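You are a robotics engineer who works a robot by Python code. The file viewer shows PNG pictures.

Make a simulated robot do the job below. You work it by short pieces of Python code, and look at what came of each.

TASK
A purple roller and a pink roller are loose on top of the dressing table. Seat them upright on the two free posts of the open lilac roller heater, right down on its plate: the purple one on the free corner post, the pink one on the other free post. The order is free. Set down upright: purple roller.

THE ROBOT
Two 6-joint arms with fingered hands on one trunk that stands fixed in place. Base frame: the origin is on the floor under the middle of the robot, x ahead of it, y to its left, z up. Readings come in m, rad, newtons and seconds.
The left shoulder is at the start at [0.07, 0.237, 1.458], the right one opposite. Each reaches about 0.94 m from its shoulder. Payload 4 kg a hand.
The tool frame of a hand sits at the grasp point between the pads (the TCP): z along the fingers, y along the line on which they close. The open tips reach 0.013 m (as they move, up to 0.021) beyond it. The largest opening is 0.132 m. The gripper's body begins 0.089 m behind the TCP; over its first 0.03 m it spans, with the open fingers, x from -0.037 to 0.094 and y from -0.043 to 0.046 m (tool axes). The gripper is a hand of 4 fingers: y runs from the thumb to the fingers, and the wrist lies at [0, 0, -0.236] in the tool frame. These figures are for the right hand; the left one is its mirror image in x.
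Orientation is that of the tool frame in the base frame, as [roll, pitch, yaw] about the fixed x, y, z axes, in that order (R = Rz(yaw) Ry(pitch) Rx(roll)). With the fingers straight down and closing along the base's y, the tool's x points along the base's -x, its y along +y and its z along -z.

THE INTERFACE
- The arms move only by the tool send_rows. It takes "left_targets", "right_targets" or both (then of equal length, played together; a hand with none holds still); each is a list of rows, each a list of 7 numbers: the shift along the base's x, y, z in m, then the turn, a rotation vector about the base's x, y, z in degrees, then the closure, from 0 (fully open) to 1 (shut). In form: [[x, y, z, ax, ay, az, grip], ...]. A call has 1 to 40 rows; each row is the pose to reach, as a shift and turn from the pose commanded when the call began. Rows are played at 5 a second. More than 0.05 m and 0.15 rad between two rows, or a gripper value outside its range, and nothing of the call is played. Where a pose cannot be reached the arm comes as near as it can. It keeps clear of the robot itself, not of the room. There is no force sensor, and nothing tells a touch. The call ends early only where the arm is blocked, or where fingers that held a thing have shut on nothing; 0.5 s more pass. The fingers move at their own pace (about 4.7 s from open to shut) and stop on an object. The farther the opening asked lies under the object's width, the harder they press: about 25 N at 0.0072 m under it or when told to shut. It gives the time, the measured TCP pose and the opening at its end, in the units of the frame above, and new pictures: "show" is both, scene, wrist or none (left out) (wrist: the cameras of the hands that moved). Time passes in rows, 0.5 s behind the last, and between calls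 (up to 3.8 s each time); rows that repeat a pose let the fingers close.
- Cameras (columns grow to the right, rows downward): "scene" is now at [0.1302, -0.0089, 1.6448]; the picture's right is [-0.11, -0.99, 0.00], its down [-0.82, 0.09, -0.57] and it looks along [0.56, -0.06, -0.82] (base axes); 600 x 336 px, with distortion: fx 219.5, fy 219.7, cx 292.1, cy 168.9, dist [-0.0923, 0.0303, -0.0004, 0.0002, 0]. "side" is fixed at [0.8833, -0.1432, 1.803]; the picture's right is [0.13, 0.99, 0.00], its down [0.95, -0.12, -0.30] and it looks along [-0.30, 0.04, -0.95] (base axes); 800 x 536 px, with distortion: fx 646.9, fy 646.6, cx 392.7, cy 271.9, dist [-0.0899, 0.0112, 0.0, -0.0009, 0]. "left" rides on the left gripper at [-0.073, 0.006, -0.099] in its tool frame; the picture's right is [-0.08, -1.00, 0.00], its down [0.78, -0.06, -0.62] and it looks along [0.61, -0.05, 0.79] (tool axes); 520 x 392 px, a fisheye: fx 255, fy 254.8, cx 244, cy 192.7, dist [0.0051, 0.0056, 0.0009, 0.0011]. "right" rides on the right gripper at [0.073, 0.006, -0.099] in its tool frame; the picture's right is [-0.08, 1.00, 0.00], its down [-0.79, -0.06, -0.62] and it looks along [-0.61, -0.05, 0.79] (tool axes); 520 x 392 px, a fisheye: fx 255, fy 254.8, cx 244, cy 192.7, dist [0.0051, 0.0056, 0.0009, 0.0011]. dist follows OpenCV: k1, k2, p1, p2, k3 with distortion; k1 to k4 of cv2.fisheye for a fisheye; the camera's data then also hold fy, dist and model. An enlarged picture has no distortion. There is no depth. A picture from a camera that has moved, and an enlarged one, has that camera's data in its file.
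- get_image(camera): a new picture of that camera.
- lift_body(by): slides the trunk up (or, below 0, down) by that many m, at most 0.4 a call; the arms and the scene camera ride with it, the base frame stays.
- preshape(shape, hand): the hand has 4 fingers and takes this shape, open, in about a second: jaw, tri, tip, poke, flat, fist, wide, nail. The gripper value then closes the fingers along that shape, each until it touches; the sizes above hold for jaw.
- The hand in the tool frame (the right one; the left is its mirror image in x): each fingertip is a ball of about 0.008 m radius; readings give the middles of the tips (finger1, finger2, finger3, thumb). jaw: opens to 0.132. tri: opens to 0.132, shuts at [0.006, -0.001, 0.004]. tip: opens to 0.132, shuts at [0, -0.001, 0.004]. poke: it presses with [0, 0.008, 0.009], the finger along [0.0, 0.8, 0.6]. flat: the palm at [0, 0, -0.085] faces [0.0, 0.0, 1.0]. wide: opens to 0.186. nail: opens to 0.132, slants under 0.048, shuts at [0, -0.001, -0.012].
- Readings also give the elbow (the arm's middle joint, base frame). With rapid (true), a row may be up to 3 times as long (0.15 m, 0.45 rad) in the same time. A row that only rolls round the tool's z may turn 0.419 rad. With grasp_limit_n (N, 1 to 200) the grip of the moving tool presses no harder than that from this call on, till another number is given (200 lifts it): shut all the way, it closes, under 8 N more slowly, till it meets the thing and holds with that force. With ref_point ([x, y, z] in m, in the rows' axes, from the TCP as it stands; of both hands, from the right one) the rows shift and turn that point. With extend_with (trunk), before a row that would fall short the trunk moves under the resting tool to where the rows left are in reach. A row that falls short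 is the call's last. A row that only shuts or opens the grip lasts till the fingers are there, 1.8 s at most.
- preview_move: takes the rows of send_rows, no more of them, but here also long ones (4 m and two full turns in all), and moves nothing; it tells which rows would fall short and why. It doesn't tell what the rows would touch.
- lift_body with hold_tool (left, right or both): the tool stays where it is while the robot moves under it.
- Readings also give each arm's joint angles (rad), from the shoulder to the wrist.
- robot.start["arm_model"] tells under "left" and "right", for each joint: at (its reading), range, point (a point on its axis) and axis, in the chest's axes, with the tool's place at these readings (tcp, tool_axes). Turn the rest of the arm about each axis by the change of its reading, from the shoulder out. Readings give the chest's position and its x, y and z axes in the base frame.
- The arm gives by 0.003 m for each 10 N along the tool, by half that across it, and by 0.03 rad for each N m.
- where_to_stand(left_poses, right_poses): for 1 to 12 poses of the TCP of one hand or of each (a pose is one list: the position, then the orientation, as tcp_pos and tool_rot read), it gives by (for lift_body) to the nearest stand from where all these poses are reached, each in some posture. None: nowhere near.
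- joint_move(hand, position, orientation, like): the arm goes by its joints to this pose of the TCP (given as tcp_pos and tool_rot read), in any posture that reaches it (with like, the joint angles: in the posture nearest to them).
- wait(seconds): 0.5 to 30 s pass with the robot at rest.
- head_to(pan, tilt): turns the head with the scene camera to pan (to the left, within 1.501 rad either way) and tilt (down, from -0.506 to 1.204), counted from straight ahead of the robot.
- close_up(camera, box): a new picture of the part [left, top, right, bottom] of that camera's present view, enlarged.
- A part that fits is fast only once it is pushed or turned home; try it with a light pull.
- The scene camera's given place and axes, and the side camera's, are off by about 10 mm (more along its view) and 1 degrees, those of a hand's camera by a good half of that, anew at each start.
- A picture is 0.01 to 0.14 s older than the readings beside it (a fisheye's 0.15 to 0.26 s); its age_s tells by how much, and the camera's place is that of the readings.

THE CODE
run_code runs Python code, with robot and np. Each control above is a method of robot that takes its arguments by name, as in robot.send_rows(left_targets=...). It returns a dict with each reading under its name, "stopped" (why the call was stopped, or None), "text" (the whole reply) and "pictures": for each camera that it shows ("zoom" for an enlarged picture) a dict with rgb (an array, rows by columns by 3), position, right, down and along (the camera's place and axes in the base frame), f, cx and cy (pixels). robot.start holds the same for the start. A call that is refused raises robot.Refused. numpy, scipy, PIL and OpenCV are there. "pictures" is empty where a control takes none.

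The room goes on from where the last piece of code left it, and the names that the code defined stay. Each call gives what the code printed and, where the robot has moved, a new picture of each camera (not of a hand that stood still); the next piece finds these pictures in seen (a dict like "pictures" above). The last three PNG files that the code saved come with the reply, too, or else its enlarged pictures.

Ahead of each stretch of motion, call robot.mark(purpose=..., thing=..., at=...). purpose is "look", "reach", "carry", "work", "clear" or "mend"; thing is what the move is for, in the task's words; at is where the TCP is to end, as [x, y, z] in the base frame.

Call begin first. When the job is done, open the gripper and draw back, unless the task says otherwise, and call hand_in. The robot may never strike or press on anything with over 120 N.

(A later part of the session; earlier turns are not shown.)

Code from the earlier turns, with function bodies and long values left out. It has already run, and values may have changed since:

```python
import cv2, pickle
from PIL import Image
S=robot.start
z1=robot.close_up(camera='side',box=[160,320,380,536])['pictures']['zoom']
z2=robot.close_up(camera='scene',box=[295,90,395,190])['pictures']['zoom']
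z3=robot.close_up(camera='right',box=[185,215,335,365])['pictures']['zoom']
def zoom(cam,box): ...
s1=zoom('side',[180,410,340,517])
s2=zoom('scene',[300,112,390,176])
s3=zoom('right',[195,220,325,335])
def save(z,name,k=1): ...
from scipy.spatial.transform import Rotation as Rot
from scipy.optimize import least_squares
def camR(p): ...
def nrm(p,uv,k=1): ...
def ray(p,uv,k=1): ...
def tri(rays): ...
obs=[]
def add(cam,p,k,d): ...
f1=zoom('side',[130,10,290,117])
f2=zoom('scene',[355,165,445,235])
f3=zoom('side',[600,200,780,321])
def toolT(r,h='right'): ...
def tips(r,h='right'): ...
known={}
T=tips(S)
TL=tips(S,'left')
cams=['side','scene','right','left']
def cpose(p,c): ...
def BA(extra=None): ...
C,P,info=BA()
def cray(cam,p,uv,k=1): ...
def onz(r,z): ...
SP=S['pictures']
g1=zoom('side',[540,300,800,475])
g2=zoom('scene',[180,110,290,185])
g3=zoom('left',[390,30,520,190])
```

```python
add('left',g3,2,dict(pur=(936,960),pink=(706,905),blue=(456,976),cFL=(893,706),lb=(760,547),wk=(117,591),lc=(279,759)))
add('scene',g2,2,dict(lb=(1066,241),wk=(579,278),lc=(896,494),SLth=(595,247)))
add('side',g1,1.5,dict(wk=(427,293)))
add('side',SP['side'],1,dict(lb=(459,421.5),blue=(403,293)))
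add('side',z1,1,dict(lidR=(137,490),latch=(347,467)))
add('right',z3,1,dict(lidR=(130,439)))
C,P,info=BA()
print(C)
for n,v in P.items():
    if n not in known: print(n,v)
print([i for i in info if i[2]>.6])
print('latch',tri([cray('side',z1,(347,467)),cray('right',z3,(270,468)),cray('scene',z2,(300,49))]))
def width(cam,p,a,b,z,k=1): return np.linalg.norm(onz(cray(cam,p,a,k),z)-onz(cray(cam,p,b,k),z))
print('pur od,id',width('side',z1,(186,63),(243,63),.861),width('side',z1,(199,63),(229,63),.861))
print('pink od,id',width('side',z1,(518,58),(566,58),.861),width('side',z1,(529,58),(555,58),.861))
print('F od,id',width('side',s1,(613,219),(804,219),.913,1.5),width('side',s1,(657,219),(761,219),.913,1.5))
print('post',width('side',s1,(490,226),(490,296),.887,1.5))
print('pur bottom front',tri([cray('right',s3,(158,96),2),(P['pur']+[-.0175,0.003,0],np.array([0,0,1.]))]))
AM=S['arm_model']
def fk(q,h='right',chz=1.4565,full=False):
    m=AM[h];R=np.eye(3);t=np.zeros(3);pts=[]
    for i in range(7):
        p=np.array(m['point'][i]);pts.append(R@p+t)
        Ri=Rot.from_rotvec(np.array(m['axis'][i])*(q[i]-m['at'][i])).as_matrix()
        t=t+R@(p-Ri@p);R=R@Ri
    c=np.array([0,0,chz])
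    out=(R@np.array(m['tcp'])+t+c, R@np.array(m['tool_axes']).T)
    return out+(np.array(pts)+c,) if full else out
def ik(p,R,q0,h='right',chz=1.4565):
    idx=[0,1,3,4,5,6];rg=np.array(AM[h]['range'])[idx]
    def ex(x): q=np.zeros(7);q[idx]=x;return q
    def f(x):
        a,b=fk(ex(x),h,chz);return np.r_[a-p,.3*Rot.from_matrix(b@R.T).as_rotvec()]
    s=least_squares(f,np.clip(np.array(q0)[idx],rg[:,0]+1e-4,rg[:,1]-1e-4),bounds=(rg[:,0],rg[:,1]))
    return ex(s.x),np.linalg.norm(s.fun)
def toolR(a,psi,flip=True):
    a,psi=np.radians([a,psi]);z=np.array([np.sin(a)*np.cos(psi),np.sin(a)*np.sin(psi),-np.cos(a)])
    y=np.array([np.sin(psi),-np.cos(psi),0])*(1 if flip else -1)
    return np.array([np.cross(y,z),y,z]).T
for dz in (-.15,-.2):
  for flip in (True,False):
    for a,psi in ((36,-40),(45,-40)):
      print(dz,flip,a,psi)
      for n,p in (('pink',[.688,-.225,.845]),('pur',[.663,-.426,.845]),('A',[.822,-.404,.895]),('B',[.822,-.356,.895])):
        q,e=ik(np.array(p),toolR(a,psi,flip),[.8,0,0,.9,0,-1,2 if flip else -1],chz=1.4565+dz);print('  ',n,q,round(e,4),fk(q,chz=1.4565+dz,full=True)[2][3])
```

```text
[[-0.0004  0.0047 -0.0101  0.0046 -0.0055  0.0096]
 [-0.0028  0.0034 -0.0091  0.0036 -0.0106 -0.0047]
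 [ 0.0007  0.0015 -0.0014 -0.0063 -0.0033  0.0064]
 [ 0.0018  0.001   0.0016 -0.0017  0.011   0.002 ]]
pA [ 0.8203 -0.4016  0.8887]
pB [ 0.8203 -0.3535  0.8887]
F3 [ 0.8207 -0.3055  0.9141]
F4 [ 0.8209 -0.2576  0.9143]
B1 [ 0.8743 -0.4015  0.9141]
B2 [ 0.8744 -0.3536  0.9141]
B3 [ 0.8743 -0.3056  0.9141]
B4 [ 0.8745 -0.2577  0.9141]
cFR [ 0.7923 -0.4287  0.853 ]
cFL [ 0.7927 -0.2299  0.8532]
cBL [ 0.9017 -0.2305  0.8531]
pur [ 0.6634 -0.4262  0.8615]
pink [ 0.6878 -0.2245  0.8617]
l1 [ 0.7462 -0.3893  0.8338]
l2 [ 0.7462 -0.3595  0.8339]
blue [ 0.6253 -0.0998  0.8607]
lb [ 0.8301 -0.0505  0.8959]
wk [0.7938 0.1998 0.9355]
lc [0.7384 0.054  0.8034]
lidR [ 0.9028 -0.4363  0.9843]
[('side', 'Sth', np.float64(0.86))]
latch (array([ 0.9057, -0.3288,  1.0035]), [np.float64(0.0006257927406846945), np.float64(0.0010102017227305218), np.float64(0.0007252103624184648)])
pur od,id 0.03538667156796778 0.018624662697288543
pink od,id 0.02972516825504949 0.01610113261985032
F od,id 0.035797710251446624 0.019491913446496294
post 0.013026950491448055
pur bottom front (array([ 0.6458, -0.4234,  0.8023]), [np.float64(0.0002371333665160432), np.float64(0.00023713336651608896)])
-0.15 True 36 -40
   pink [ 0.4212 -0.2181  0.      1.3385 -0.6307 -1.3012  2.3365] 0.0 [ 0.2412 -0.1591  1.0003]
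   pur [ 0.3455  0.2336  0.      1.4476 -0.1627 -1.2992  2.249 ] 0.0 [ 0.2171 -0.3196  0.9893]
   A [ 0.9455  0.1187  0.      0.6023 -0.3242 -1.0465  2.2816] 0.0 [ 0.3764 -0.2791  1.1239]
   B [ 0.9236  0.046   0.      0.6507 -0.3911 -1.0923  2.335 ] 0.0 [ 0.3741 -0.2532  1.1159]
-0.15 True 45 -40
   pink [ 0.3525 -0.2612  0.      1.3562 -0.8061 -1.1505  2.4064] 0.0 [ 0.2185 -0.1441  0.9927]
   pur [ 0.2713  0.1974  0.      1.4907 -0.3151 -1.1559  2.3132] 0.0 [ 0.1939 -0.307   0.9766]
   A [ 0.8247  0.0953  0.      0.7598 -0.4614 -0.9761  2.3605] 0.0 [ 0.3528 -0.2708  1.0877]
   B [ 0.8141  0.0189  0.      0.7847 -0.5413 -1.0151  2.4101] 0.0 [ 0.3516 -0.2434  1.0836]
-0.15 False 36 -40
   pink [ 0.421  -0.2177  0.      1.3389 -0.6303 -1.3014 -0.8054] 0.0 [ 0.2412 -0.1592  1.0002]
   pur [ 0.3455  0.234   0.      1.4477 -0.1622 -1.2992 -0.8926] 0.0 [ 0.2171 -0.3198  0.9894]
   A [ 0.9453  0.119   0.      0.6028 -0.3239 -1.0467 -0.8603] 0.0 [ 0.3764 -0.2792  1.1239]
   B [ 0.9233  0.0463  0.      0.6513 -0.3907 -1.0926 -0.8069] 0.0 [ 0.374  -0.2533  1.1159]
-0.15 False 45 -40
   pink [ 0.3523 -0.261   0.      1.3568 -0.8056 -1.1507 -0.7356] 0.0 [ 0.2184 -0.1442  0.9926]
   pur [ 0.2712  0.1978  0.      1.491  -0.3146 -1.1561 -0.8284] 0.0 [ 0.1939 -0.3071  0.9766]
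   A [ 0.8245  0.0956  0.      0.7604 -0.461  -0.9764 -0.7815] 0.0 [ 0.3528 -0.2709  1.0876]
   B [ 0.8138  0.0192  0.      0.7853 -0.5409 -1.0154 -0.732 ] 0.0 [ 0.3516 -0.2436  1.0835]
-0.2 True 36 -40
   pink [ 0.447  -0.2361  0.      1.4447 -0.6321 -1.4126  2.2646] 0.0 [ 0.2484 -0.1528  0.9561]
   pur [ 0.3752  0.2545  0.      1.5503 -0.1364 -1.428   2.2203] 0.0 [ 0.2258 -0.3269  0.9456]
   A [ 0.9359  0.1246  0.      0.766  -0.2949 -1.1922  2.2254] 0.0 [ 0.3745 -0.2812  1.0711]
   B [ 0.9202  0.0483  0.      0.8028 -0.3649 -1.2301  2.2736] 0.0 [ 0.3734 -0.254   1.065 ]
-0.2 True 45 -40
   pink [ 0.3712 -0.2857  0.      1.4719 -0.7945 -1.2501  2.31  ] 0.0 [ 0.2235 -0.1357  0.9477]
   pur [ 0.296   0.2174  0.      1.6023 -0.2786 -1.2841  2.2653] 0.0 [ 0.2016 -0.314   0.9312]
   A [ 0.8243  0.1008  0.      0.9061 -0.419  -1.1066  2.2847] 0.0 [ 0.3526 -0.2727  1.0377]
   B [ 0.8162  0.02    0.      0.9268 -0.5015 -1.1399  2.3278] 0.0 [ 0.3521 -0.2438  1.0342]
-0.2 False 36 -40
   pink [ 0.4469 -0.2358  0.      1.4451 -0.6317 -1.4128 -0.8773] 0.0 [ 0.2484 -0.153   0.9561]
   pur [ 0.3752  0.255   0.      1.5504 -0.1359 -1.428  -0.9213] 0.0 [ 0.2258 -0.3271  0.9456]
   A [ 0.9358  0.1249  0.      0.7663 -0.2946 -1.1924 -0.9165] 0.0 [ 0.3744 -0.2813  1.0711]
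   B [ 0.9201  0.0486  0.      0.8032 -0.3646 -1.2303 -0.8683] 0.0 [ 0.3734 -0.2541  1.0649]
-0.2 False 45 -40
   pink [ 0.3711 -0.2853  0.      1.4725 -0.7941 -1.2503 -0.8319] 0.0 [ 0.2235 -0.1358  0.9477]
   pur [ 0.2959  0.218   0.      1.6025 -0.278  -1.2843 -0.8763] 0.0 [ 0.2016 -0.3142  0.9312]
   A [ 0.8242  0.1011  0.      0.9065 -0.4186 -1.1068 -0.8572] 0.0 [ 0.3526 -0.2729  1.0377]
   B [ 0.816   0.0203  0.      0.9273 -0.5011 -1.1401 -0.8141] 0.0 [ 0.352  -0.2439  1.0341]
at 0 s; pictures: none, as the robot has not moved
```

```python
for uv in [(194,20),(204,100)]: print('wall foot',onz(cray('right',SP['right'],uv),0))
def prof(n,ramp=.25):
    t=(np.arange(n)+.5)/n; v=np.minimum(1,np.minimum(t,1-t)/ramp); s=np.cumsum(v); return s/s[-1]
cmd=[np.array(S['right_tcp_pos'],float),toolT(S)[1]]
def mkrows(poses):
    return [[*map(float,p-cmd[0]),*map(float,np.degrees(Rot.from_matrix(R@cmd[1].T).as_rotvec())),float(g)] for p,R,g in poses]
def go(poses,**kw):
    global last
    last=robot.send_rows(right_targets=mkrows(poses),**kw)
    if last['stopped'] is None: cmd[0],cmd[1]=np.array(poses[-1][0]),poses[-1][1]
    p,R=toolT(last)
    print('stopped',last['stopped'],'tcp',p,'err',p-poses[-1][0],np.degrees(Rot.from_matrix(R@poses[-1][1].T).as_rotvec()),'w',last['right_grip_width'],'chest',last['chest position'])
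    print(last['right_fingertips'])
    return last
Rg=toolR(35,-50)
pin=np.array([0,0,.0045])
gp=np.array([.6878,-.2245,.8615-.010])-Rg@pin
p1=gp+[0,0,.06+.14]
q0=np.array(S['right_joint angles']);q1,e=ik(p1,Rg,[.5,-.2,0,1.3,-.6,-1.3,2.4]);print(q1,e,p1)
poses=[]
for s in prof(36,.17):
    p,R=fk(q0+(q1-q0)*s); poses.append((cmd[0]+(p1-cmd[0])*s,R,.58*s))
poses[-1]=(p1,Rg,.58)
q=q0
for i,(p,R,g) in enumerate(poses):
    q,e=ik(p,R,q)
    if i%4==0 or i==35: print(i,p,q,round(e,4),fk(q,full=True)[2][3],Rot.from_matrix(R@poses[max(i-1,0)][1].T).magnitude())
print(robot.preview_move(right_targets=mkrows(poses))['text'])
for n in ('pA','pB'):
    for z in (.9,.97): print(ik(np.r_[P[n][:2],z],Rg,q1,chz=1.4565-.14))
```

```text
wall foot [ 0.2463 -0.5342  0.    ]
wall foot [ 0.6258 -0.5423  0.    ]
[ 0.5105 -0.2622  0.      1.3738 -0.718  -1.5011  2.435 ] 1.537624254885156e-10 [ 0.6861 -0.2225  1.0552]
0 [ 0.3486 -0.3315  1.06  ] [-0.1677  0.7014  0.      2.3284  0.7619 -1.9756 -1.0541] 0.0 [ 0.0547 -0.468   1.1816] 2.9397999509629563e-17
4 [ 0.3708 -0.3243  1.0597] [-0.1277  0.5992  0.      2.3157  0.6374 -1.9957 -0.8147] 0.0 [ 0.0629 -0.4388  1.1592] 0.12019620182272917
8 [ 0.415  -0.3101  1.059 ] [-0.0515  0.392   0.      2.2695  0.3661 -2.0071 -0.3825] 0.0022 [ 0.0838 -0.3736  1.1244] 0.15672779881674648
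12 [ 0.4603 -0.2954  1.0584] [ 0.0417  0.1724  0.      2.1861  0.0614 -1.9921  0.0202] 0.0 [ 0.1156 -0.2982  1.1053] 0.14844451623189078
16 [ 0.5056 -0.2808  1.0578] [ 0.1298  0.0086  0.      2.0703 -0.1816 -1.9168  0.4603] 0.0 [ 0.147  -0.2398  1.1055] 0.13916633030834663
20 [ 0.5509 -0.2662  1.0571] [ 0.222  -0.1067  0.      1.9252 -0.3666 -1.8232  0.9379] 0.0 [ 0.1786 -0.1985  1.1161] 0.12929612810426672
24 [ 0.5962 -0.2516  1.0565] [ 0.3181 -0.1825  0.      1.7566 -0.507  -1.725   1.4363] 0.0 [ 0.2095 -0.1716  1.1318] 0.11948932236087326
28 [ 0.6415 -0.2369  1.0558] [ 0.4157 -0.2312  0.      1.5703 -0.6196 -1.6201  1.9399] 0.0 [ 0.2391 -0.1546  1.1503] 0.11062838244870994
32 [ 0.6778 -0.2252  1.0553] [ 0.493  -0.2574  0.      1.4113 -0.6999 -1.5249  2.3426] 0.0 [ 0.2612 -0.1454  1.1663] 0.05979475158998572
35 [ 0.6861 -0.2225  1.0552] [ 0.5105 -0.2622  0.      1.3738 -0.718  -1.5011  2.435 ] 0.0 [ 0.266  -0.1438  1.1701] 0.008428074916252574
right hand would fall short: row 24, 25, 26, 27, 28, 29, 30, 31, 32, 33, 34, 35, 36 (row 24: the arm would meet the robot's body; short by 0.004 m and 0.035 rad; the last pose is in reach with the trunk moved by -0.25 m; with extend_with the robot looks for a place from which the rows are in reach)
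right fingertips at the last pose, as now bent (base frame): [[0.644, -0.287, 1.064], [0.632, -0.272, 1.051], [0.62, -0.258, 1.038], [0.745, -0.176, 1.052]]
(array([ 1.1587,  0.0871,  0.    ,  0.1782, -0.4865, -0.9477,  2.5804]), np.float64(1.4497998638931896e-05))
(array([ 1.0279,  0.0937,  0.    ,  0.6442, -0.3983, -1.2514,  2.4182]), np.float64(1.8269842578712556e-13))
(array([ 1.0758,  0.0186,  0.    ,  0.3486, -0.5111, -1.0568,  2.6007]), np.float64(2.1956464748117053e-11))
(array([ 1.0138,  0.0199,  0.    ,  0.6757, -0.4572, -1.2916,  2.4667]), np.float64(8.106691559391807e-09))
at 0 s; pictures: scene, side
```

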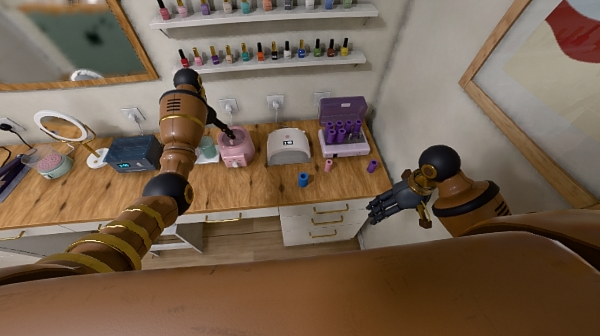

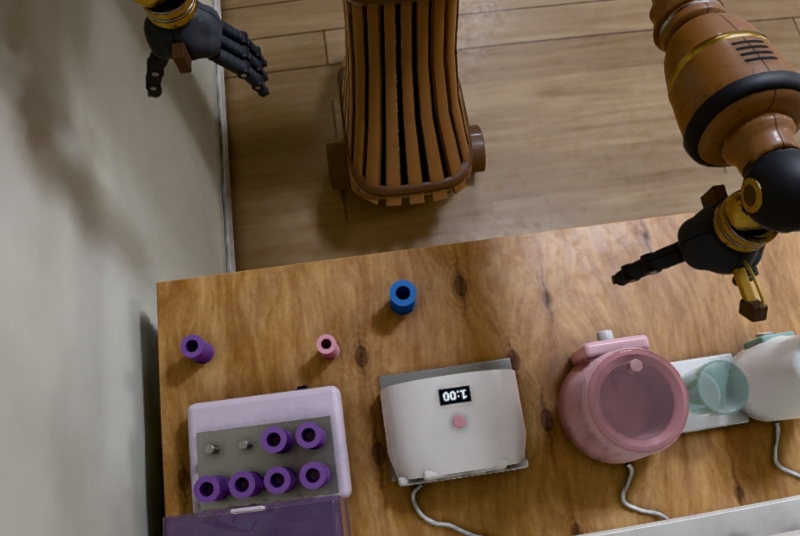

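```python
A_=37
Rg=toolR(A_,-15)
gp=np.array([.6878,-.2245,.8615-.010])-Rg@pin
p1=gp+[0,0,.055+.16]
q1,e=ik(p1,Rg,[.5,-.2,0,1.3,-.6,-1.3,2.4]);print(q1,e,p1)
poses=[]
for s in prof(32,.2):
    p,R=fk(q0+(q1-q0)*s); poses.append((cmd[0]+(p1-cmd[0])*s,R,.56*s))
poses[-1]=(p1,Rg,.56)
q=q0
for i,(p,R,g) in enumerate(poses):
    q,e=ik(p,R,q)
    if i%3==0 or i==31: print(i,p,q,round(e,4),Rot.from_matrix(R@poses[max(i-1,0)][1].T).magnitude())
print(robot.preview_move(right_targets=mkrows(poses))['text'])
print(ik(gp,Rg,q1,chz=1.4565-.16))
PP=[[*gp,*Rot.from_matrix(Rg).as_euler('xyz')]]
for n in ('pA','pB'):
    for z in (.9,.97):
        print(ik(np.r_[P[n][:2],z],toolR(A_,-50),q1,chz=1.4565-.16))
        PP.append([*P[n][:2],z,*Rot.from_matrix(toolR(A_,-50)).as_euler('xyz')])
print(robot.where_to_stand(right_poses=[[float(a) for a in b] for b in PP])['text'])
```

```text
[ 0.3696 -0.1386  0.      1.6547 -0.2949 -1.3949  1.7977] 9.929545687164435e-15 [ 0.6852 -0.2238  1.0701]
0 [ 0.3487 -0.3315  1.06  ] [-0.1678  0.7026  0.      2.3282  0.7637 -1.9741 -1.0548] 0.0 1.7166462960489032e-17
3 [ 0.3642 -0.3265  1.0605] [-0.1447  0.6592  0.      2.3185  0.7154 -1.9644 -0.912 ] 0.0 0.08433629190775074
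6 [ 0.3979 -0.3157  1.0615] [-0.0931  0.5508  0.      2.2917  0.5921 -1.9476 -0.6177] 0.0 0.15091965229591578
9 [ 0.4374 -0.3031  1.0627] [-0.0325  0.4131  0.      2.2487  0.4299 -1.9212 -0.2963] 0.0 0.14632936845121106
12 [ 0.4769 -0.2904  1.0639] [ 0.0277  0.2782  0.      2.1914  0.2663 -1.8756  0.0149] 0.0 0.1413276970338605
15 [ 0.5164 -0.2778  1.065 ] [ 0.088   0.157   0.      2.1191  0.1162 -1.8085  0.3301] 0.0 0.13594587313650078
18 [ 0.556  -0.2652  1.0662] [ 0.1495  0.0553  0.      2.0319 -0.0127 -1.7248  0.6573] 0.0 0.1302558966889045
21 [ 0.5955 -0.2525  1.0674] [ 0.2134 -0.0252  0.      1.9308 -0.1193 -1.6307  0.9973] 0.0 0.12437352012236934
24 [ 0.635  -0.2399  1.0686] [ 0.2803 -0.0858  0.      1.8168 -0.2064 -1.5304  1.3469] 0.0 0.11845790188271854
27 [ 0.6687 -0.2291  1.0696] [ 0.3397 -0.1239  0.      1.7099 -0.2681 -1.4404  1.6495] 0.0 0.07962752242713321
30 [ 0.6842 -0.2241  1.0701] [ 0.3677 -0.1377  0.      1.6582 -0.2932 -1.3978  1.7885] 0.0 0.02593419362244151
31 [ 0.6852 -0.2238  1.0701] [ 0.3696 -0.1386  0.      1.6547 -0.2949 -1.3949  1.7977] 0.0 0.008622670776972883
right hand would fall short: row 27, 28, 29, 30, 31, 32 (row 27: joint 6 at its end (1 is at the shoulder); short by 0.002 m and 1.693 rad; another posture of the arm reaches the last pose; with extend_with the robot looks for a place from which the rows are in reach)
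right fingertips at the last pose, as now bent (base frame): [[0.687, -0.301, 1.08], [0.67, -0.296, 1.066], [0.652, -0.291, 1.052], [0.707, -0.152, 1.067]]
(array([ 0.325 , -0.1263,  0.    ,  1.5531, -0.2917, -1.2537,  1.8357]), np.float64(1.6678926777948109e-13))
(array([ 1.0193,  0.0829,  0.    ,  0.5014, -0.4633, -1.0957,  2.5075]), np.float64(1.3773284954402627e-08))
(array([ 1.0052,  0.0882,  0.    ,  0.7328, -0.421 , -1.2909,  2.4041]), np.float64(7.738533313873658e-13))
(array([ 1.0017,  0.0116,  0.    ,  0.5389, -0.5201, -1.1428,  2.5581]), np.float64(1.5636840252229795e-09))
(array([ 0.995 ,  0.0123,  0.    ,  0.7563, -0.484 , -1.3274,  2.4504]), np.float64(1.6558562197711293e-13))
by: -0.3
at 0 s; pictures: scene, side
```

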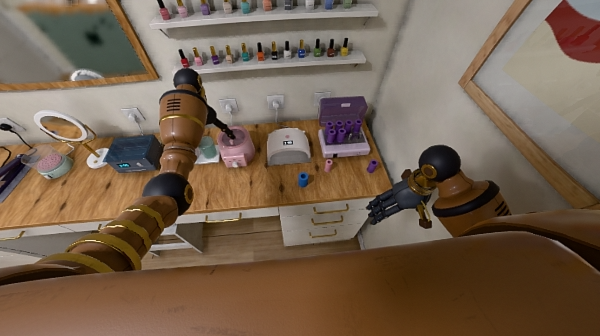

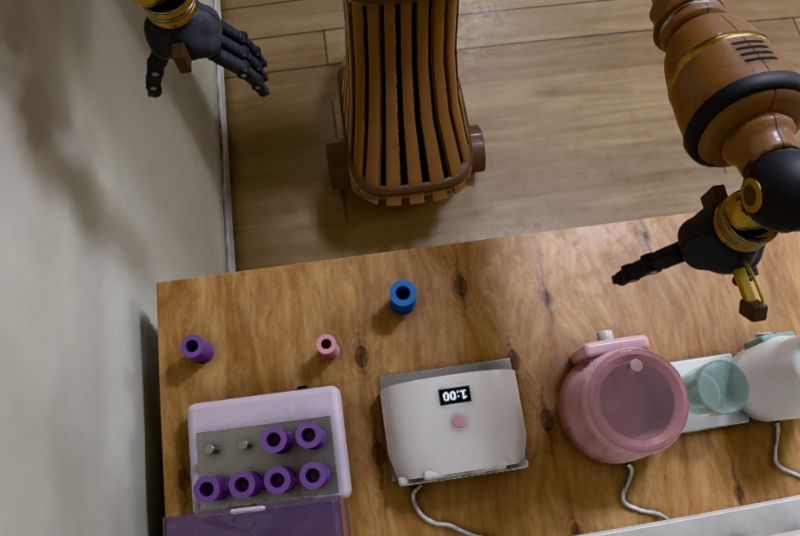

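```python
def mkrows(poses):
    rows=[];prev=np.zeros(3)
    for p,R,g in poses:
        v=Rot.from_matrix(R@cmd[1].T).as_rotvec();n=np.linalg.norm(v)
        if n>1e-6:
            v2=v*(n-2*np.pi)/n
            if np.linalg.norm(v2-prev)<np.linalg.norm(v-prev): v=v2
        prev=v
        rows.append([*map(float,p-cmd[0]),*map(float,np.degrees(v)),float(g)])
    return rows
def reach1(psi,n=34):
    Rg=toolR(A_,psi)
    gp=np.array([.6878,-.2245,.8615-.010])-Rg@pin
    p1=gp+[0,0,.055+.16]
    q1,e=ik(p1,Rg,[.5,-.2,0,1.3,-.6,-1.3,2.4])
    poses=[]
    for s in prof(n,.2):
        p,R=fk(q0+(q1-q0)*s); poses.append((cmd[0]+(p1-cmd[0])*s,R,.56*s))
    poses[-1]=(p1,Rg,.56)
    print(psi,q1,max(Rot.from_matrix(a[1]@b[1].T).magnitude() for a,b in zip(poses,poses[1:])), np.radians(np.linalg.norm(np.diff(np.array(mkrows(poses))[:,3:6],axis=0),axis=1)).max())
    return poses
for psi in (-10,-20,-35):
    print(robot.preview_move(right_targets=mkrows(reach1(psi)))['text'])
# the whole job, shifted up by the planned trunk drop
poses=reach1(-15)[3::5]
up=np.array([0,0,.16]);R50=toolR(A_,-50)
for p,R in [(gp,Rg),(gp+[0,0,.11],Rg),([.76,-.35,.96],R50),([.8185,-.3515,.96],R50),([.8185,-.3515,.905],R50),([.80,-.3515,.96],R50),([.662,-.424,.92],R50),([.662,-.424,.853],R50),([.8185,-.3995,.96],R50),([.8185,-.3995,.903],R50)]:
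    poses.append((np.array(p)+up,R,.56))
print(robot.preview_move(right_targets=mkrows(poses))['text'])
```

```text
-10 [ 0.3623 -0.1056  0.      1.6698 -0.2096 -1.3933  1.7189] 0.13700014547577888 0.1370054641338588
every row is in reach
right fingertips at the last pose, as now bent (base frame): [[0.694, -0.301, 1.08], [0.676, -0.297, 1.066], [0.658, -0.294, 1.052], [0.701, -0.151, 1.067]]
-20 [ 0.3797 -0.1691  0.      1.6343 -0.3773 -1.3988  1.8791] 0.14587389056725011 0.14588011993774494
every row is in reach
right fingertips at the last pose, as now bent (base frame): [[0.681, -0.301, 1.08], [0.663, -0.294, 1.066], [0.646, -0.288, 1.052], [0.714, -0.154, 1.067]]
-35 [ 0.4288 -0.2414  0.      1.5421 -0.5984 -1.4308  2.1399] 0.15980454660185633 0.1598119463132722
right hand would fall short: row 25, 26, 27, 28, 29, 30, 31, 32, 33, 34 (row 25: the arm would meet the robot's body; short by 0.012 m and 0.122 rad; the last pose is in reach with the trunk moved by -0.2 m; with extend_with the robot looks for a place from which the rows are in reach)
right fingertips at the last pose, as now bent (base frame): [[0.661, -0.296, 1.08], [0.646, -0.285, 1.066], [0.631, -0.275, 1.052], [0.731, -0.163, 1.067]]
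-15 [ 0.3696 -0.1386  0.      1.6547 -0.2949 -1.3949  1.7977] 0.14138432249220442 0.14139009863944663
every row is in reach
right fingertips at the last pose, as now bent (base frame): [[0.776, -0.464, 1.073], [0.764, -0.45, 1.059], [0.752, -0.435, 1.045], [0.878, -0.353, 1.06]]
at 0 s; pictures: scene, side
```

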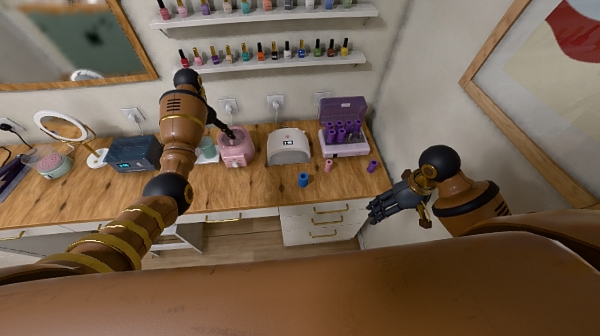

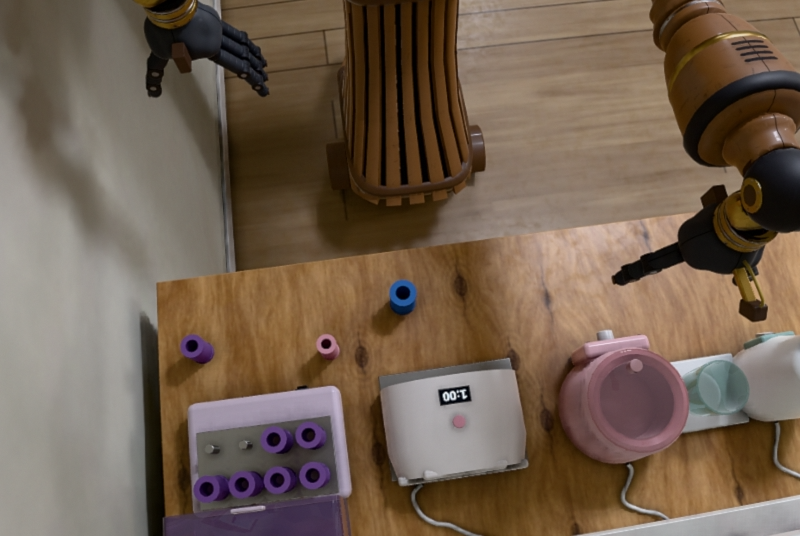

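```python
poses=reach1(-15)
robot.mark(purpose='reach',thing='pink roller',at=[float(a) for a in gp])
r=robot.preshape(shape='tip',hand='right');print(r['right_fingertips'])
r1=go(poses,show='both')
print(r1['text'])
```

```text
-15 [ 0.3696 -0.1386  0.      1.6547 -0.2949 -1.3949  1.7977] 0.14138432249220442 0.14139009863944663
[[0.0227, 0.1, -0.0097], [-0.0001, 0.0743, 0.0054], [-0.0229, 0.1008, -0.0096], [0.0004, -0.0758, 0.0043]]
stopped None tcp [ 0.6859 -0.2251  1.0691] err [ 0.0007 -0.0013 -0.001 ] [ 0.0228 -0.0196  0.1808] w 0.0577 chest [0.0007, -0.0007, 1.4565]
[[0.0229, 0.1024, -0.0125], [-0.0005, 0.0374, 0.0044], [-0.0233, 0.1026, -0.0127], [-0.0003, -0.038, 0.004]]
time: 8.1
left_tcp_pos: [0.6988, 0.2363, 1.0581]
left_tool_rot: [-3.141, 0.001, 3.14]
left_grip_width: 0.1319
left_shape: jaw
left_fingertips: [[-0.0231, 0.0739, 0.0048], [-0.0004, 0.0737, 0.0055], [0.0223, 0.0745, 0.0049], [-0.0002, -0.0762, 0.0031]]
left_joint angles: [0.848, 0.0, 0.0, 0.967, 0.0, -1.815, 1.571]
left_elbow: [0.3593, 0.2381, 1.2458]
right_tcp_pos: [0.6859, -0.2251, 1.0691]
right_tool_rot: [-3.141, -0.646, -0.259]
right_grip_width: 0.0577
right_shape: tip
right_fingertips: [[0.0229, 0.1024, -0.0125], [-0.0005, 0.0374, 0.0044], [-0.0233, 0.1026, -0.0127], [-0.0003, -0.038, 0.004]]
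right_joint angles: [0.368, -0.134, 0.0, 1.655, -0.288, -1.391, 1.796]
right_elbow: [0.227, -0.1887, 1.137]
right joints allow a turn about the tool's z of: [1.222, -4.712]
trunk travel left (down, up): [-0.94, 0.0]
chest position: [0.0007, -0.0007, 1.4565]
chest axes: [[1.0, 0.0, -0.0004], [0.0, 1.0, 0.0], [0.0004, 0.0, 1.0]]
head pan, tilt: [-0.112, 0.969]
at 8 s; pictures: scene, right, side
```

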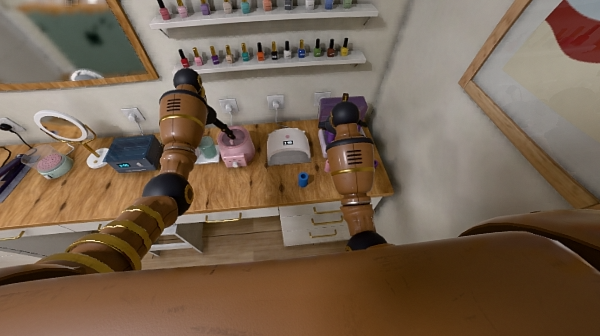

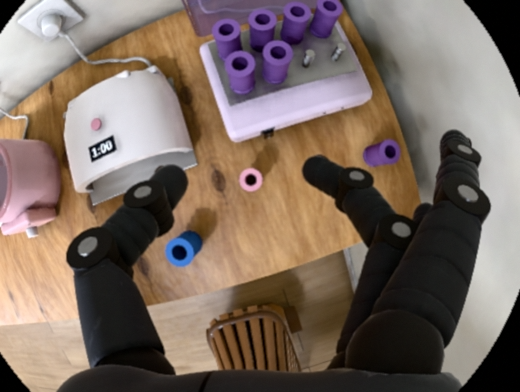

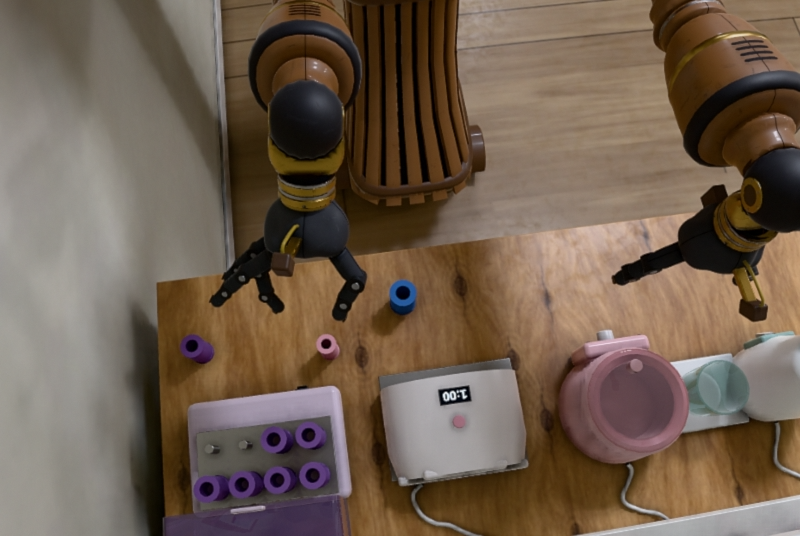

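```python
rr=robot.close_up(camera='right',box=[195,0,405,210]);h1=rr['pictures']['zoom']
print(rr.keys(), rr.get('right_tcp_pos'))
h2=zoom('side',[200,220,380,341])
h3=zoom('right',[50,100,230,280])
print({a:b for a,b in h1.items() if a!='rgb'})
save(h1,'s1.png',2);save(h2,'s2.png',1.5);save(h3,'s3.png',2)
```

```text
dict_keys(['stopped', 'text', '1.69 times; it has an f, cx and cy of its own', 'pictures']) None
{'position': array([ 0.6842, -0.2298,  1.1931]), 'right': array([-0.314 , -0.9482, -0.0486]), 'down': array([-0.9494,  0.3134,  0.0208]), 'along': array([-0.0044,  0.0527, -0.9986]), 'f': 430.3, 'cx': 108.9, 'cy': 486.0, 'age_s': 0.212}
at 8 s; pictures: s1.png, s2.png, s3.png
```

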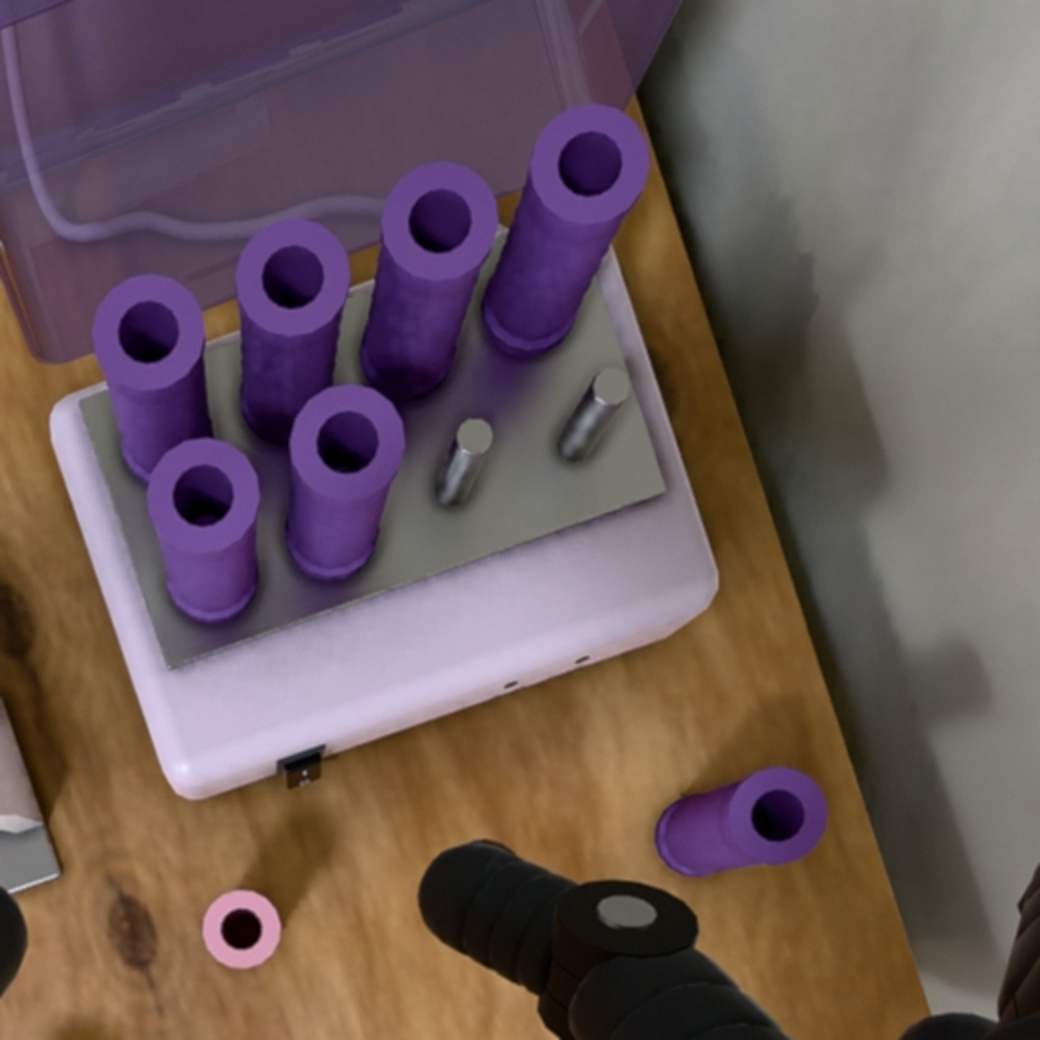

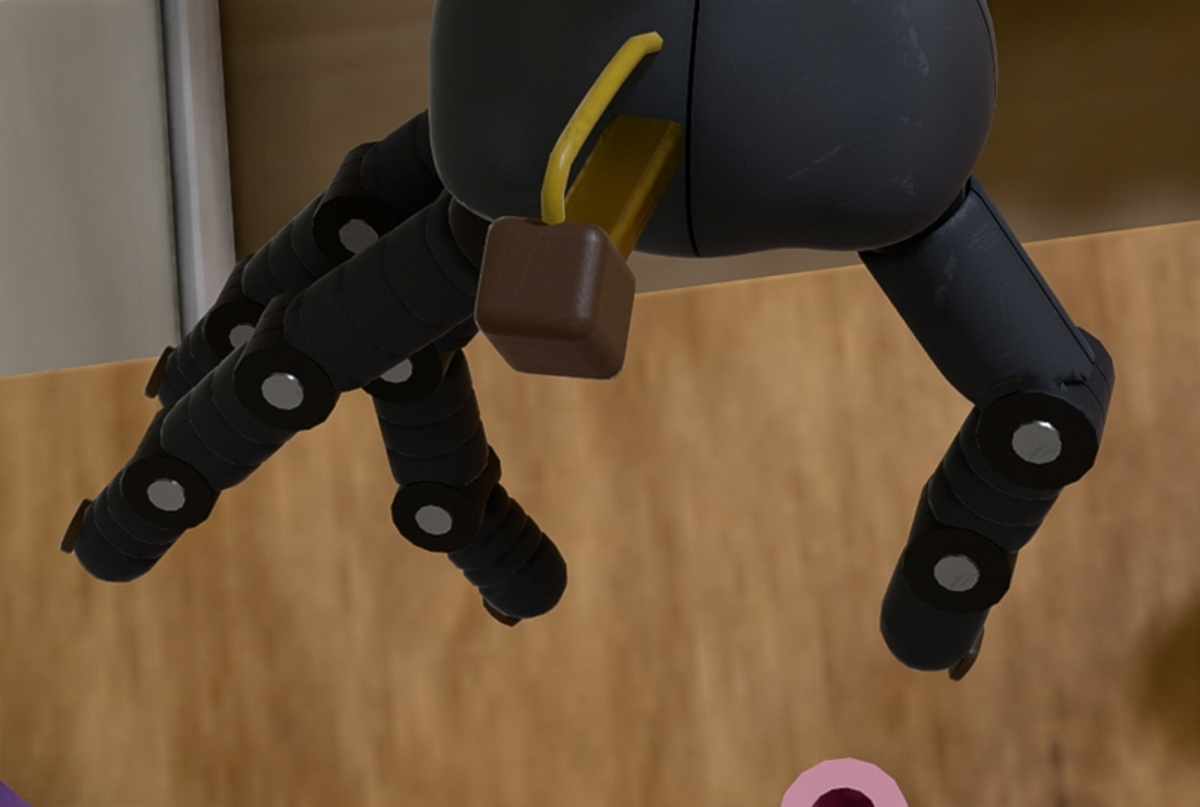

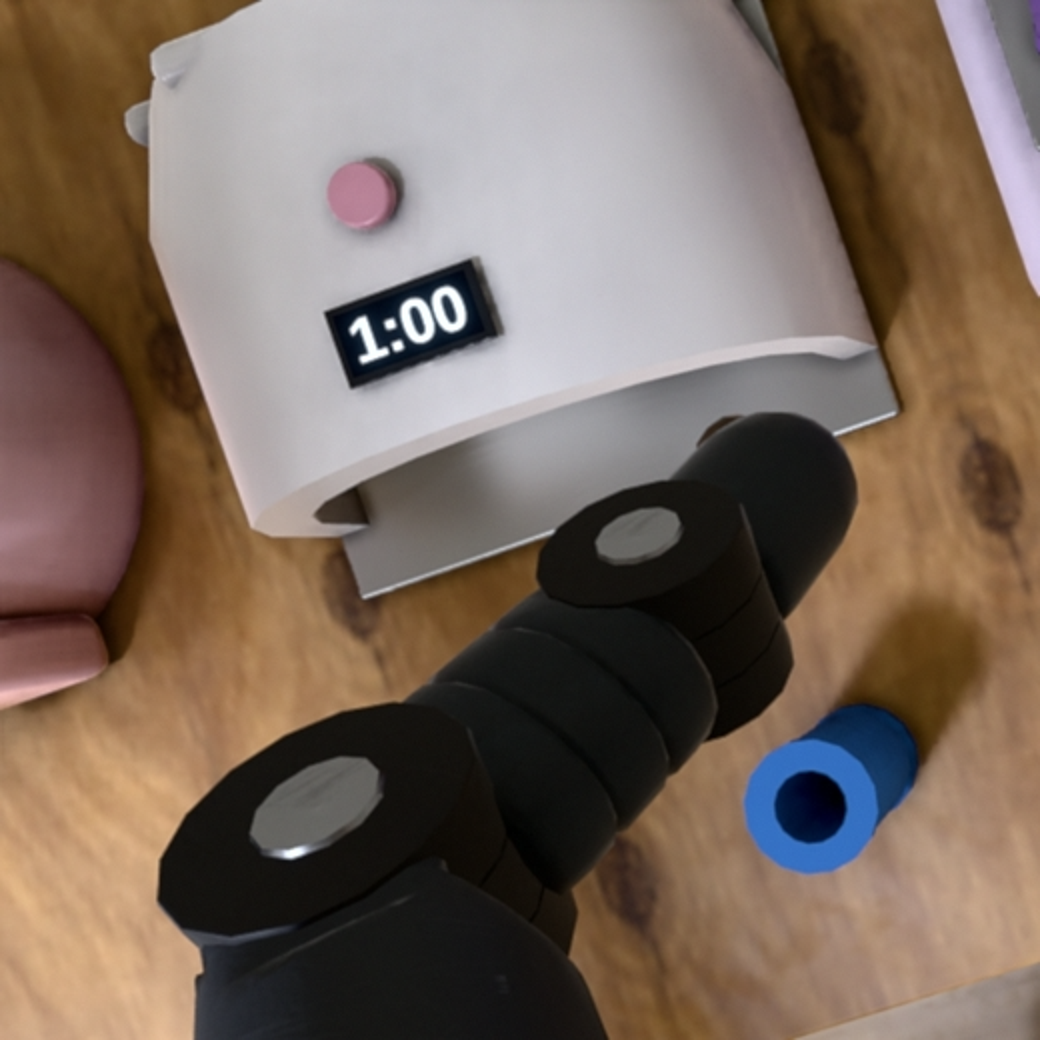

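```python
T=tips(r1)
for i,n in enumerate(['f1','f2','f3','th']): known['a'+n]=T[i]
add('right',h1,2,dict(pA=(611,386),pB=(475,437),F3=(347,441),F4=(203,495),B1=(590,163),B2=(440,220),B3=(293,276),B4=(149,332),cFR=(665,491),cFL=(170,667),cBL=(80,399),pur=(778,815),pink=(242,929),l1=(582,660),l2=(511,685),af2=(473,896)))
add('right',h3,2,dict(lb=(358,194),blue=(811,806),lc=(363,598),ath=(780,489)))
add('side',h2,1.5,dict(af1=(118,541),af2=(526,577),ath=(928,622)))
C,P,info=BA()
print(C)
for n,v in P.items():
    if n not in known: print(n,v)
print([i for i in info if i[2]>.5])
p,R=toolT(r1)
for n,a,b in (('th dist',(957,572),(h3,(639,536))),('th mid',(1037,442),(h3,(316,805))),('f dist',(434,520),(h1,(627,911)))):
    X,e=tri([cray('side',h2,a,1.5),cray('right',b[0],b[1],2)]);print(n,R.T@(X-p),np.array(e))
def clear(post,psi,w,dep,a=A_):
    R=toolR(a,psi);t=np.r_[P[post][:2],P['F3'][2]-dep]-R@pin
    y=-(w/2+.0095);d=(.0577-w)/2
    ch=[np.array([0,y,.004]),np.array([0,y-.008-.15*d,-.013]),np.array([0,y-.024-.5*d,-.042])]
    pts=[(ch[0]+(ch[1]-ch[0])*s,.0098) for s in np.linspace(0,1,6)]+[(ch[1]+(ch[2]-ch[1])*s,.011) for s in np.linspace(0,1,8)]
    for c,rad in ((ch[1],.0105),(ch[2],.012)):
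        pts+=[(c+[-.0115,rad*np.cos(u),rad*np.sin(u)],0) for u in np.linspace(0,6.28,24)]
    out={}
    for n in ['F3','B1','B2','B3']+(['pB'] if post=='pA' else []):
        m=1
        for c,rad in pts:
            X=t+R@c;dr=np.linalg.norm(X[:2]-P[n][:2])-(.015 if n=='pB' else .0183);dz=X[2]-P['F3'][2]
            m=min(m,(np.hypot(max(dr,0),max(dz,0)) if max(dr,dz)>0 else max(dr,dz))-rad)
        out[n]=round(float(m*1e3),1)
    return out
for psi in (-45,-50,-55,-60):
    for w in (.027,.038): print('B',psi,w,clear('pB',psi,w,.009))
for psi in (-45,-50,-55):
    for w in (.033,.044): print('A',psi,w,clear('pA',psi,w,.009))
```

```text
[[-0.0036  0.0019 -0.0123  0.0009 -0.0017  0.0086]
 [ 0.0003  0.0084 -0.0089  0.012  -0.0142 -0.0031]
 [-0.0002  0.0028 -0.0004 -0.0109  0.0004  0.0079]
 [ 0.0025  0.0034 -0.0017  0.0035  0.0097  0.001 ]]
pA [ 0.8218 -0.4008  0.8919]
pB [ 0.8217 -0.353   0.892 ]
F3 [ 0.8221 -0.3051  0.9176]
F4 [ 0.8222 -0.2573  0.9177]
B1 [ 0.8756 -0.4009  0.9176]
B2 [ 0.8757 -0.3531  0.9176]
B3 [ 0.8757 -0.3052  0.9177]
B4 [ 0.8758 -0.2574  0.9177]
cFR [ 0.794  -0.4278  0.8564]
cFL [ 0.7947 -0.2297  0.8567]
cBL [ 0.9037 -0.2302  0.8567]
pur [ 0.6653 -0.4254  0.864 ]
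pink [ 0.6896 -0.2242  0.8647]
l1 [ 0.7485 -0.3885  0.8364]
l2 [ 0.7485 -0.3587  0.8366]
blue [ 0.6272 -0.0995  0.8638]
lb [ 0.8315 -0.0502  0.9001]
wk [0.7952 0.1996 0.9396]
lc [0.7406 0.0544 0.8077]
lidR [ 0.9038 -0.4359  0.9875]
[('scene', 'cFL', np.float64(0.6)), ('side', 'Sth', np.float64(1.3)), ('side', 'Sf2', np.float64(0.83)), ('side', 'Sf1', np.float64(0.68)), ('scene', 'Sf2', np.float64(0.67)), ('scene', 'Sf1', np.float64(0.66)), ('side', 'SLth', np.float64(1.36)), ('scene', 'SLth', np.float64(2.19)), ('side', 'lidR', np.float64(0.64)), ('right', 'lidR', np.float64(0.64)), ('right', 'cFL', np.float64(0.81)), ('right', 'af2', np.float64(1.16)), ('right', 'ath', np.float64(1.44)), ('side', 'af1', np.float64(0.92)), ('side', 'af2', np.float64(1.87))]
th dist [ 0.0105 -0.0448 -0.0182] [0.0006 0.0006]
th mid [ 0.0123 -0.0579 -0.0502] [0.0007 0.0007]
f dist [ 0.0079  0.0497 -0.0136] [0.0005 0.0005]
B -45 0.027 {'F3': -4.1, 'B1': 46.6, 'B2': 13.3, 'B3': 11.9}
B -45 0.038 {'F3': -3.9, 'B1': 48.2, 'B2': 11.7, 'B3': 8.3}
B -50 0.027 {'F3': -1.8, 'B1': 44.7, 'B2': 11.5, 'B3': 9.7}
B -50 0.038 {'F3': -1.2, 'B1': 45.8, 'B2': 9.3, 'B3': 6.1}
B -55 0.027 {'F3': 0.3, 'B1': 42.7, 'B2': 9.8, 'B3': 7.8}
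B -55 0.038 {'F3': 0.3, 'B1': 43.4, 'B2': 7.0, 'B3': 4.4}
B -60 0.027 {'F3': 1.6, 'B1': 40.7, 'B2': 8.2, 'B3': 6.4}
B -60 0.038 {'F3': 1.9, 'B1': 40.9, 'B2': 4.8, 'B3': 3.3}
A -45 0.033 {'F3': 22.5, 'B1': 12.1, 'B2': 9.8, 'B3': 26.8, 'pB': -1.2}
A -45 0.044 {'F3': 22.4, 'B1': 10.8, 'B2': 6.2, 'B3': 24.6, 'pB': -0.4}
A -50 0.033 {'F3': 27.1, 'B1': 10.0, 'B2': 7.7, 'B3': 24.7, 'pB': 1.1}
A -50 0.044 {'F3': 27.3, 'B1': 8.2, 'B2': 4.1, 'B3': 22.6, 'pB': 0.4}
A -55 0.033 {'F3': 31.5, 'B1': 8.0, 'B2': 6.0, 'B3': 23.7, 'pB': 2.7}
A -55 0.044 {'F3': 31.5, 'B1': 5.5, 'B2': 2.4, 'B3': 21.9, 'pB': 3.0}
at 8 s; pictures: none, as the robot has not moved
```

```python
def clear(post,R,w,dep):
    t=np.r_[P[post][:2],P['F3'][2]-dep]-R@pin
    y=-(w/2+.0095);d=(.0577-w)/2
    ch=[np.array([0,y,.004]),np.array([0,y-.007-.15*d,-.016]),np.array([0,y-.021-.5*d,-.047])]
    pts=[(ch[0]+(ch[1]-ch[0])*s,.0092) for s in np.linspace(0,1,6)]+[(ch[1]+(ch[2]-ch[1])*s,.0105) for s in np.linspace(0,1,8)]
    for c,rad in ((ch[1],.0098),(ch[2],.0115)):
        pts+=[(c+[x,rad*np.cos(u),rad*np.sin(u)],0) for u in np.linspace(0,6.28,24) for x in (-.0105,-.005,0)]
    out={}
    for n in ['F3','B1','B2','B3']+(['pB'] if post=='pA' else []):
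        m=1
        for c,rad in pts:
            X=t+R@c;dr=np.linalg.norm(X[:2]-P[n][:2])-(.015 if n=='pB' else .0183);dz=X[2]-P['F3'][2]
            m=min(m,(np.hypot(max(dr,0),max(dz,0)) if max(dr,dz)>0 else max(dr,dz))-rad)
        if m<.012: out[n]=round(float(m*1e3),1)
    return out
for a in (30,33,37):
    for psi in (-45,-50,-55,-60):
        R=toolR(a,psi);wr=np.r_[P['pB'][:2],.909]-R@[0,0,.2405]-[.07,-.237,1.457]
        print(a,psi,'drop needed',round(-wr[2]-np.sqrt(max(0,.692**2-wr[0]**2-wr[1]**2)),3),[clear('pB',R,w,.007) for w in (.028,.037)])
```

```text
30 -45 drop needed 0.157 [{'F3': 0.2}, {'F3': 0.0}]
30 -50 drop needed 0.186 [{'F3': 2.7, 'B2': 11.8}, {'F3': 1.9, 'B2': 10.0, 'B3': 10.6}]
30 -55 drop needed 0.228 [{'F3': 4.3, 'B2': 10.0}, {'F3': 4.1, 'B2': 7.8, 'B3': 9.5}]
30 -60 drop needed 0.318 [{'F3': 5.9, 'B2': 8.4, 'B3': 11.0}, {'F3': 6.0, 'B2': 5.7, 'B3': 7.3}]
33 -45 drop needed 0.137 [{'F3': -0.2}, {'F3': -0.3}]
33 -50 drop needed 0.164 [{'F3': 1.9, 'B2': 11.8}, {'F3': 1.2, 'B2': 10.0, 'B3': 10.5}]
33 -55 drop needed 0.201 [{'F3': 3.5, 'B2': 10.1}, {'F3': 3.1, 'B2': 7.8, 'B3': 9.2}]
33 -60 drop needed 0.257 [{'F3': 5.0, 'B2': 8.4, 'B3': 10.9}, {'F3': 5.1, 'B2': 5.7, 'B3': 7.2}]
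37 -45 drop needed 0.117 [{'F3': -0.9}, {'F3': -1.0}]
37 -50 drop needed 0.144 [{'F3': 0.5, 'B2': 11.9}, {'F3': 0.7, 'B2': 10.1, 'B3': 10.4}]
37 -55 drop needed 0.178 [{'F3': 2.3, 'B2': 10.1}, {'F3': 1.8, 'B2': 7.8, 'B3': 8.9}]
37 -60 drop needed 0.224 [{'F3': 3.8, 'B2': 8.4, 'B3': 10.6}, {'F3': 3.9, 'B2': 5.7, 'B3': 7.0}]
at 8 s; pictures: none, as the robot has not moved
```

```python
pl,Rl=toolT(S,'left')
print(ik(pl,Rl,S['left_joint angles'],'left',1.4565-.06))
robot.mark(purpose='reach',thing='pink roller',at=[.686,-.2237,.86])
r=robot.lift_body(by=-.06,hold_tool='left');print(r['stopped'],r['chest position'],r['left_tcp_pos'],r['right_tcp_pos'])
r2=robot.lift_body(by=float(1.4565-.18-r['chest position'][2]));print(r2['text'])
```

```text
(array([ 0.8992, -0.0007,  0.    ,  1.0466,  0.0002, -1.9451,  1.5699]), np.float64(1.556347743144288e-14))
None [0.0007, 0.0007, 1.3969] [0.6988, 0.2364, 1.0592] [0.6868, -0.2232, 1.01]
time: 11.6
left_tcp_pos: [0.6991, 0.2366, 0.9402]
left_tool_rot: [-3.141, 0.001, 3.14]
left_grip_width: 0.1319
left_shape: jaw
left_fingertips: [[-0.0231, 0.0739, 0.0048], [-0.0004, 0.0737, 0.0055], [0.0223, 0.0745, 0.0049], [-0.0002, -0.0762, 0.0031]]
left_joint angles: [0.901, 0.0, 0.0, 1.052, 0.0, -1.951, 1.571]
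left_elbow: [0.3709, 0.2371, 1.0791]
right_tcp_pos: [0.6872, -0.2247, 0.8894]
right_tool_rot: [-3.14, -0.647, -0.259]
right_grip_width: 0.0578
right_shape: tip
right_fingertips: [[0.0229, 0.1024, -0.0125], [-0.0005, 0.0374, 0.0044], [-0.0233, 0.1026, -0.0127], [-0.0003, -0.038, 0.004]]
right_joint angles: [0.368, -0.134, 0.0, 1.656, -0.288, -1.393, 1.794]
right_elbow: [0.2265, -0.1899, 0.9559]
trunk travel left (down, up): [-0.76, 0.18]
chest position: [-0.0, 0.0004, 1.2774]
chest axes: [[1.0, 0.0, -0.0001], [0.0, 1.0, 0.0], [0.0001, 0.0, 1.0]]
head pan, tilt: [-0.112, 0.969]
at 12 s; pictures: scene, right, left, side
```

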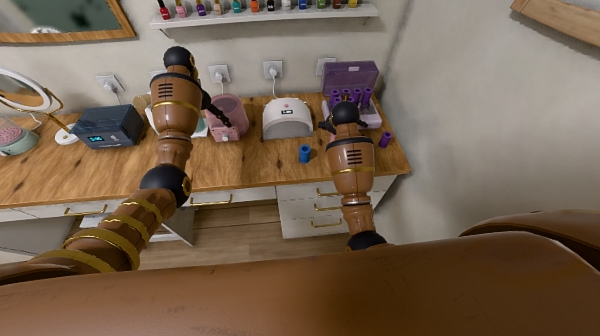

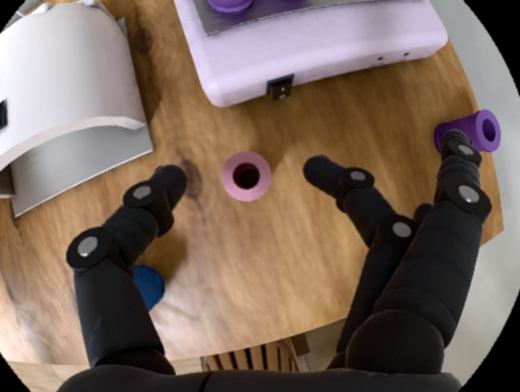

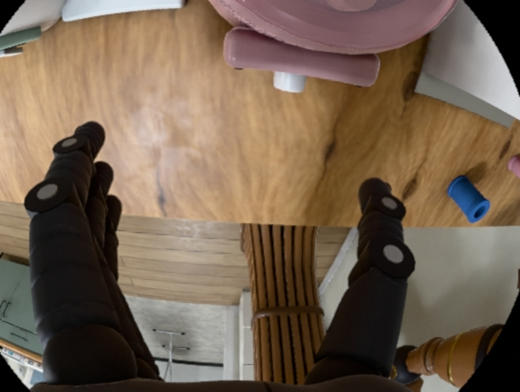

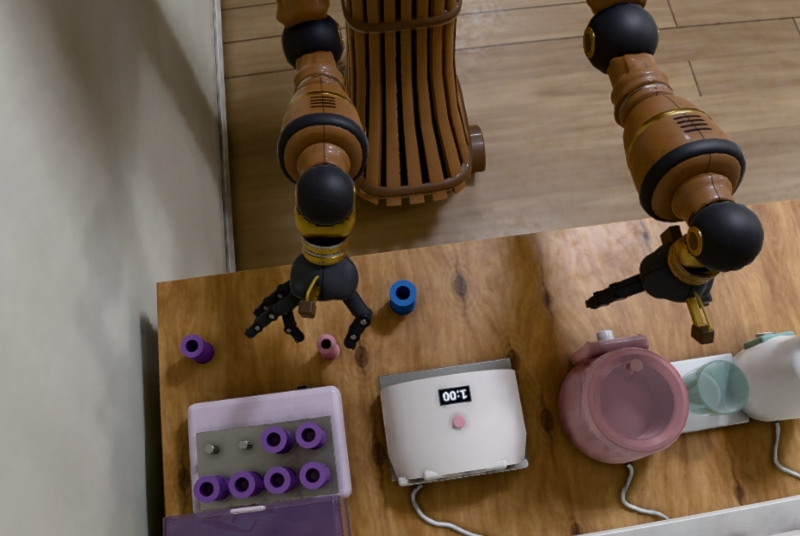

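```python
i1=zoom('right',[140,70,350,280]);i2=zoom('side',[235,285,385,385]);i3=zoom('right',[350,20,515,185])
print({a:b for a,b in i1.items() if a!='rgb'})
save(i1,'s1.png',2);save(i2,'s2.png',1.5);save(i3,'s3.png',2)
```

```text
{'position': array([ 0.6846, -0.2297,  1.0127]), 'right': array([-0.3128, -0.9485, -0.0492]), 'down': array([-0.9498,  0.3121,  0.0195]), 'along': array([-0.0031,  0.0529, -0.9986]), 'f': 546.8, 'cx': 257.1, 'cy': 308.3, 'age_s': 0.202}
at 12 s; pictures: s1.png, s2.png, s3.png
```

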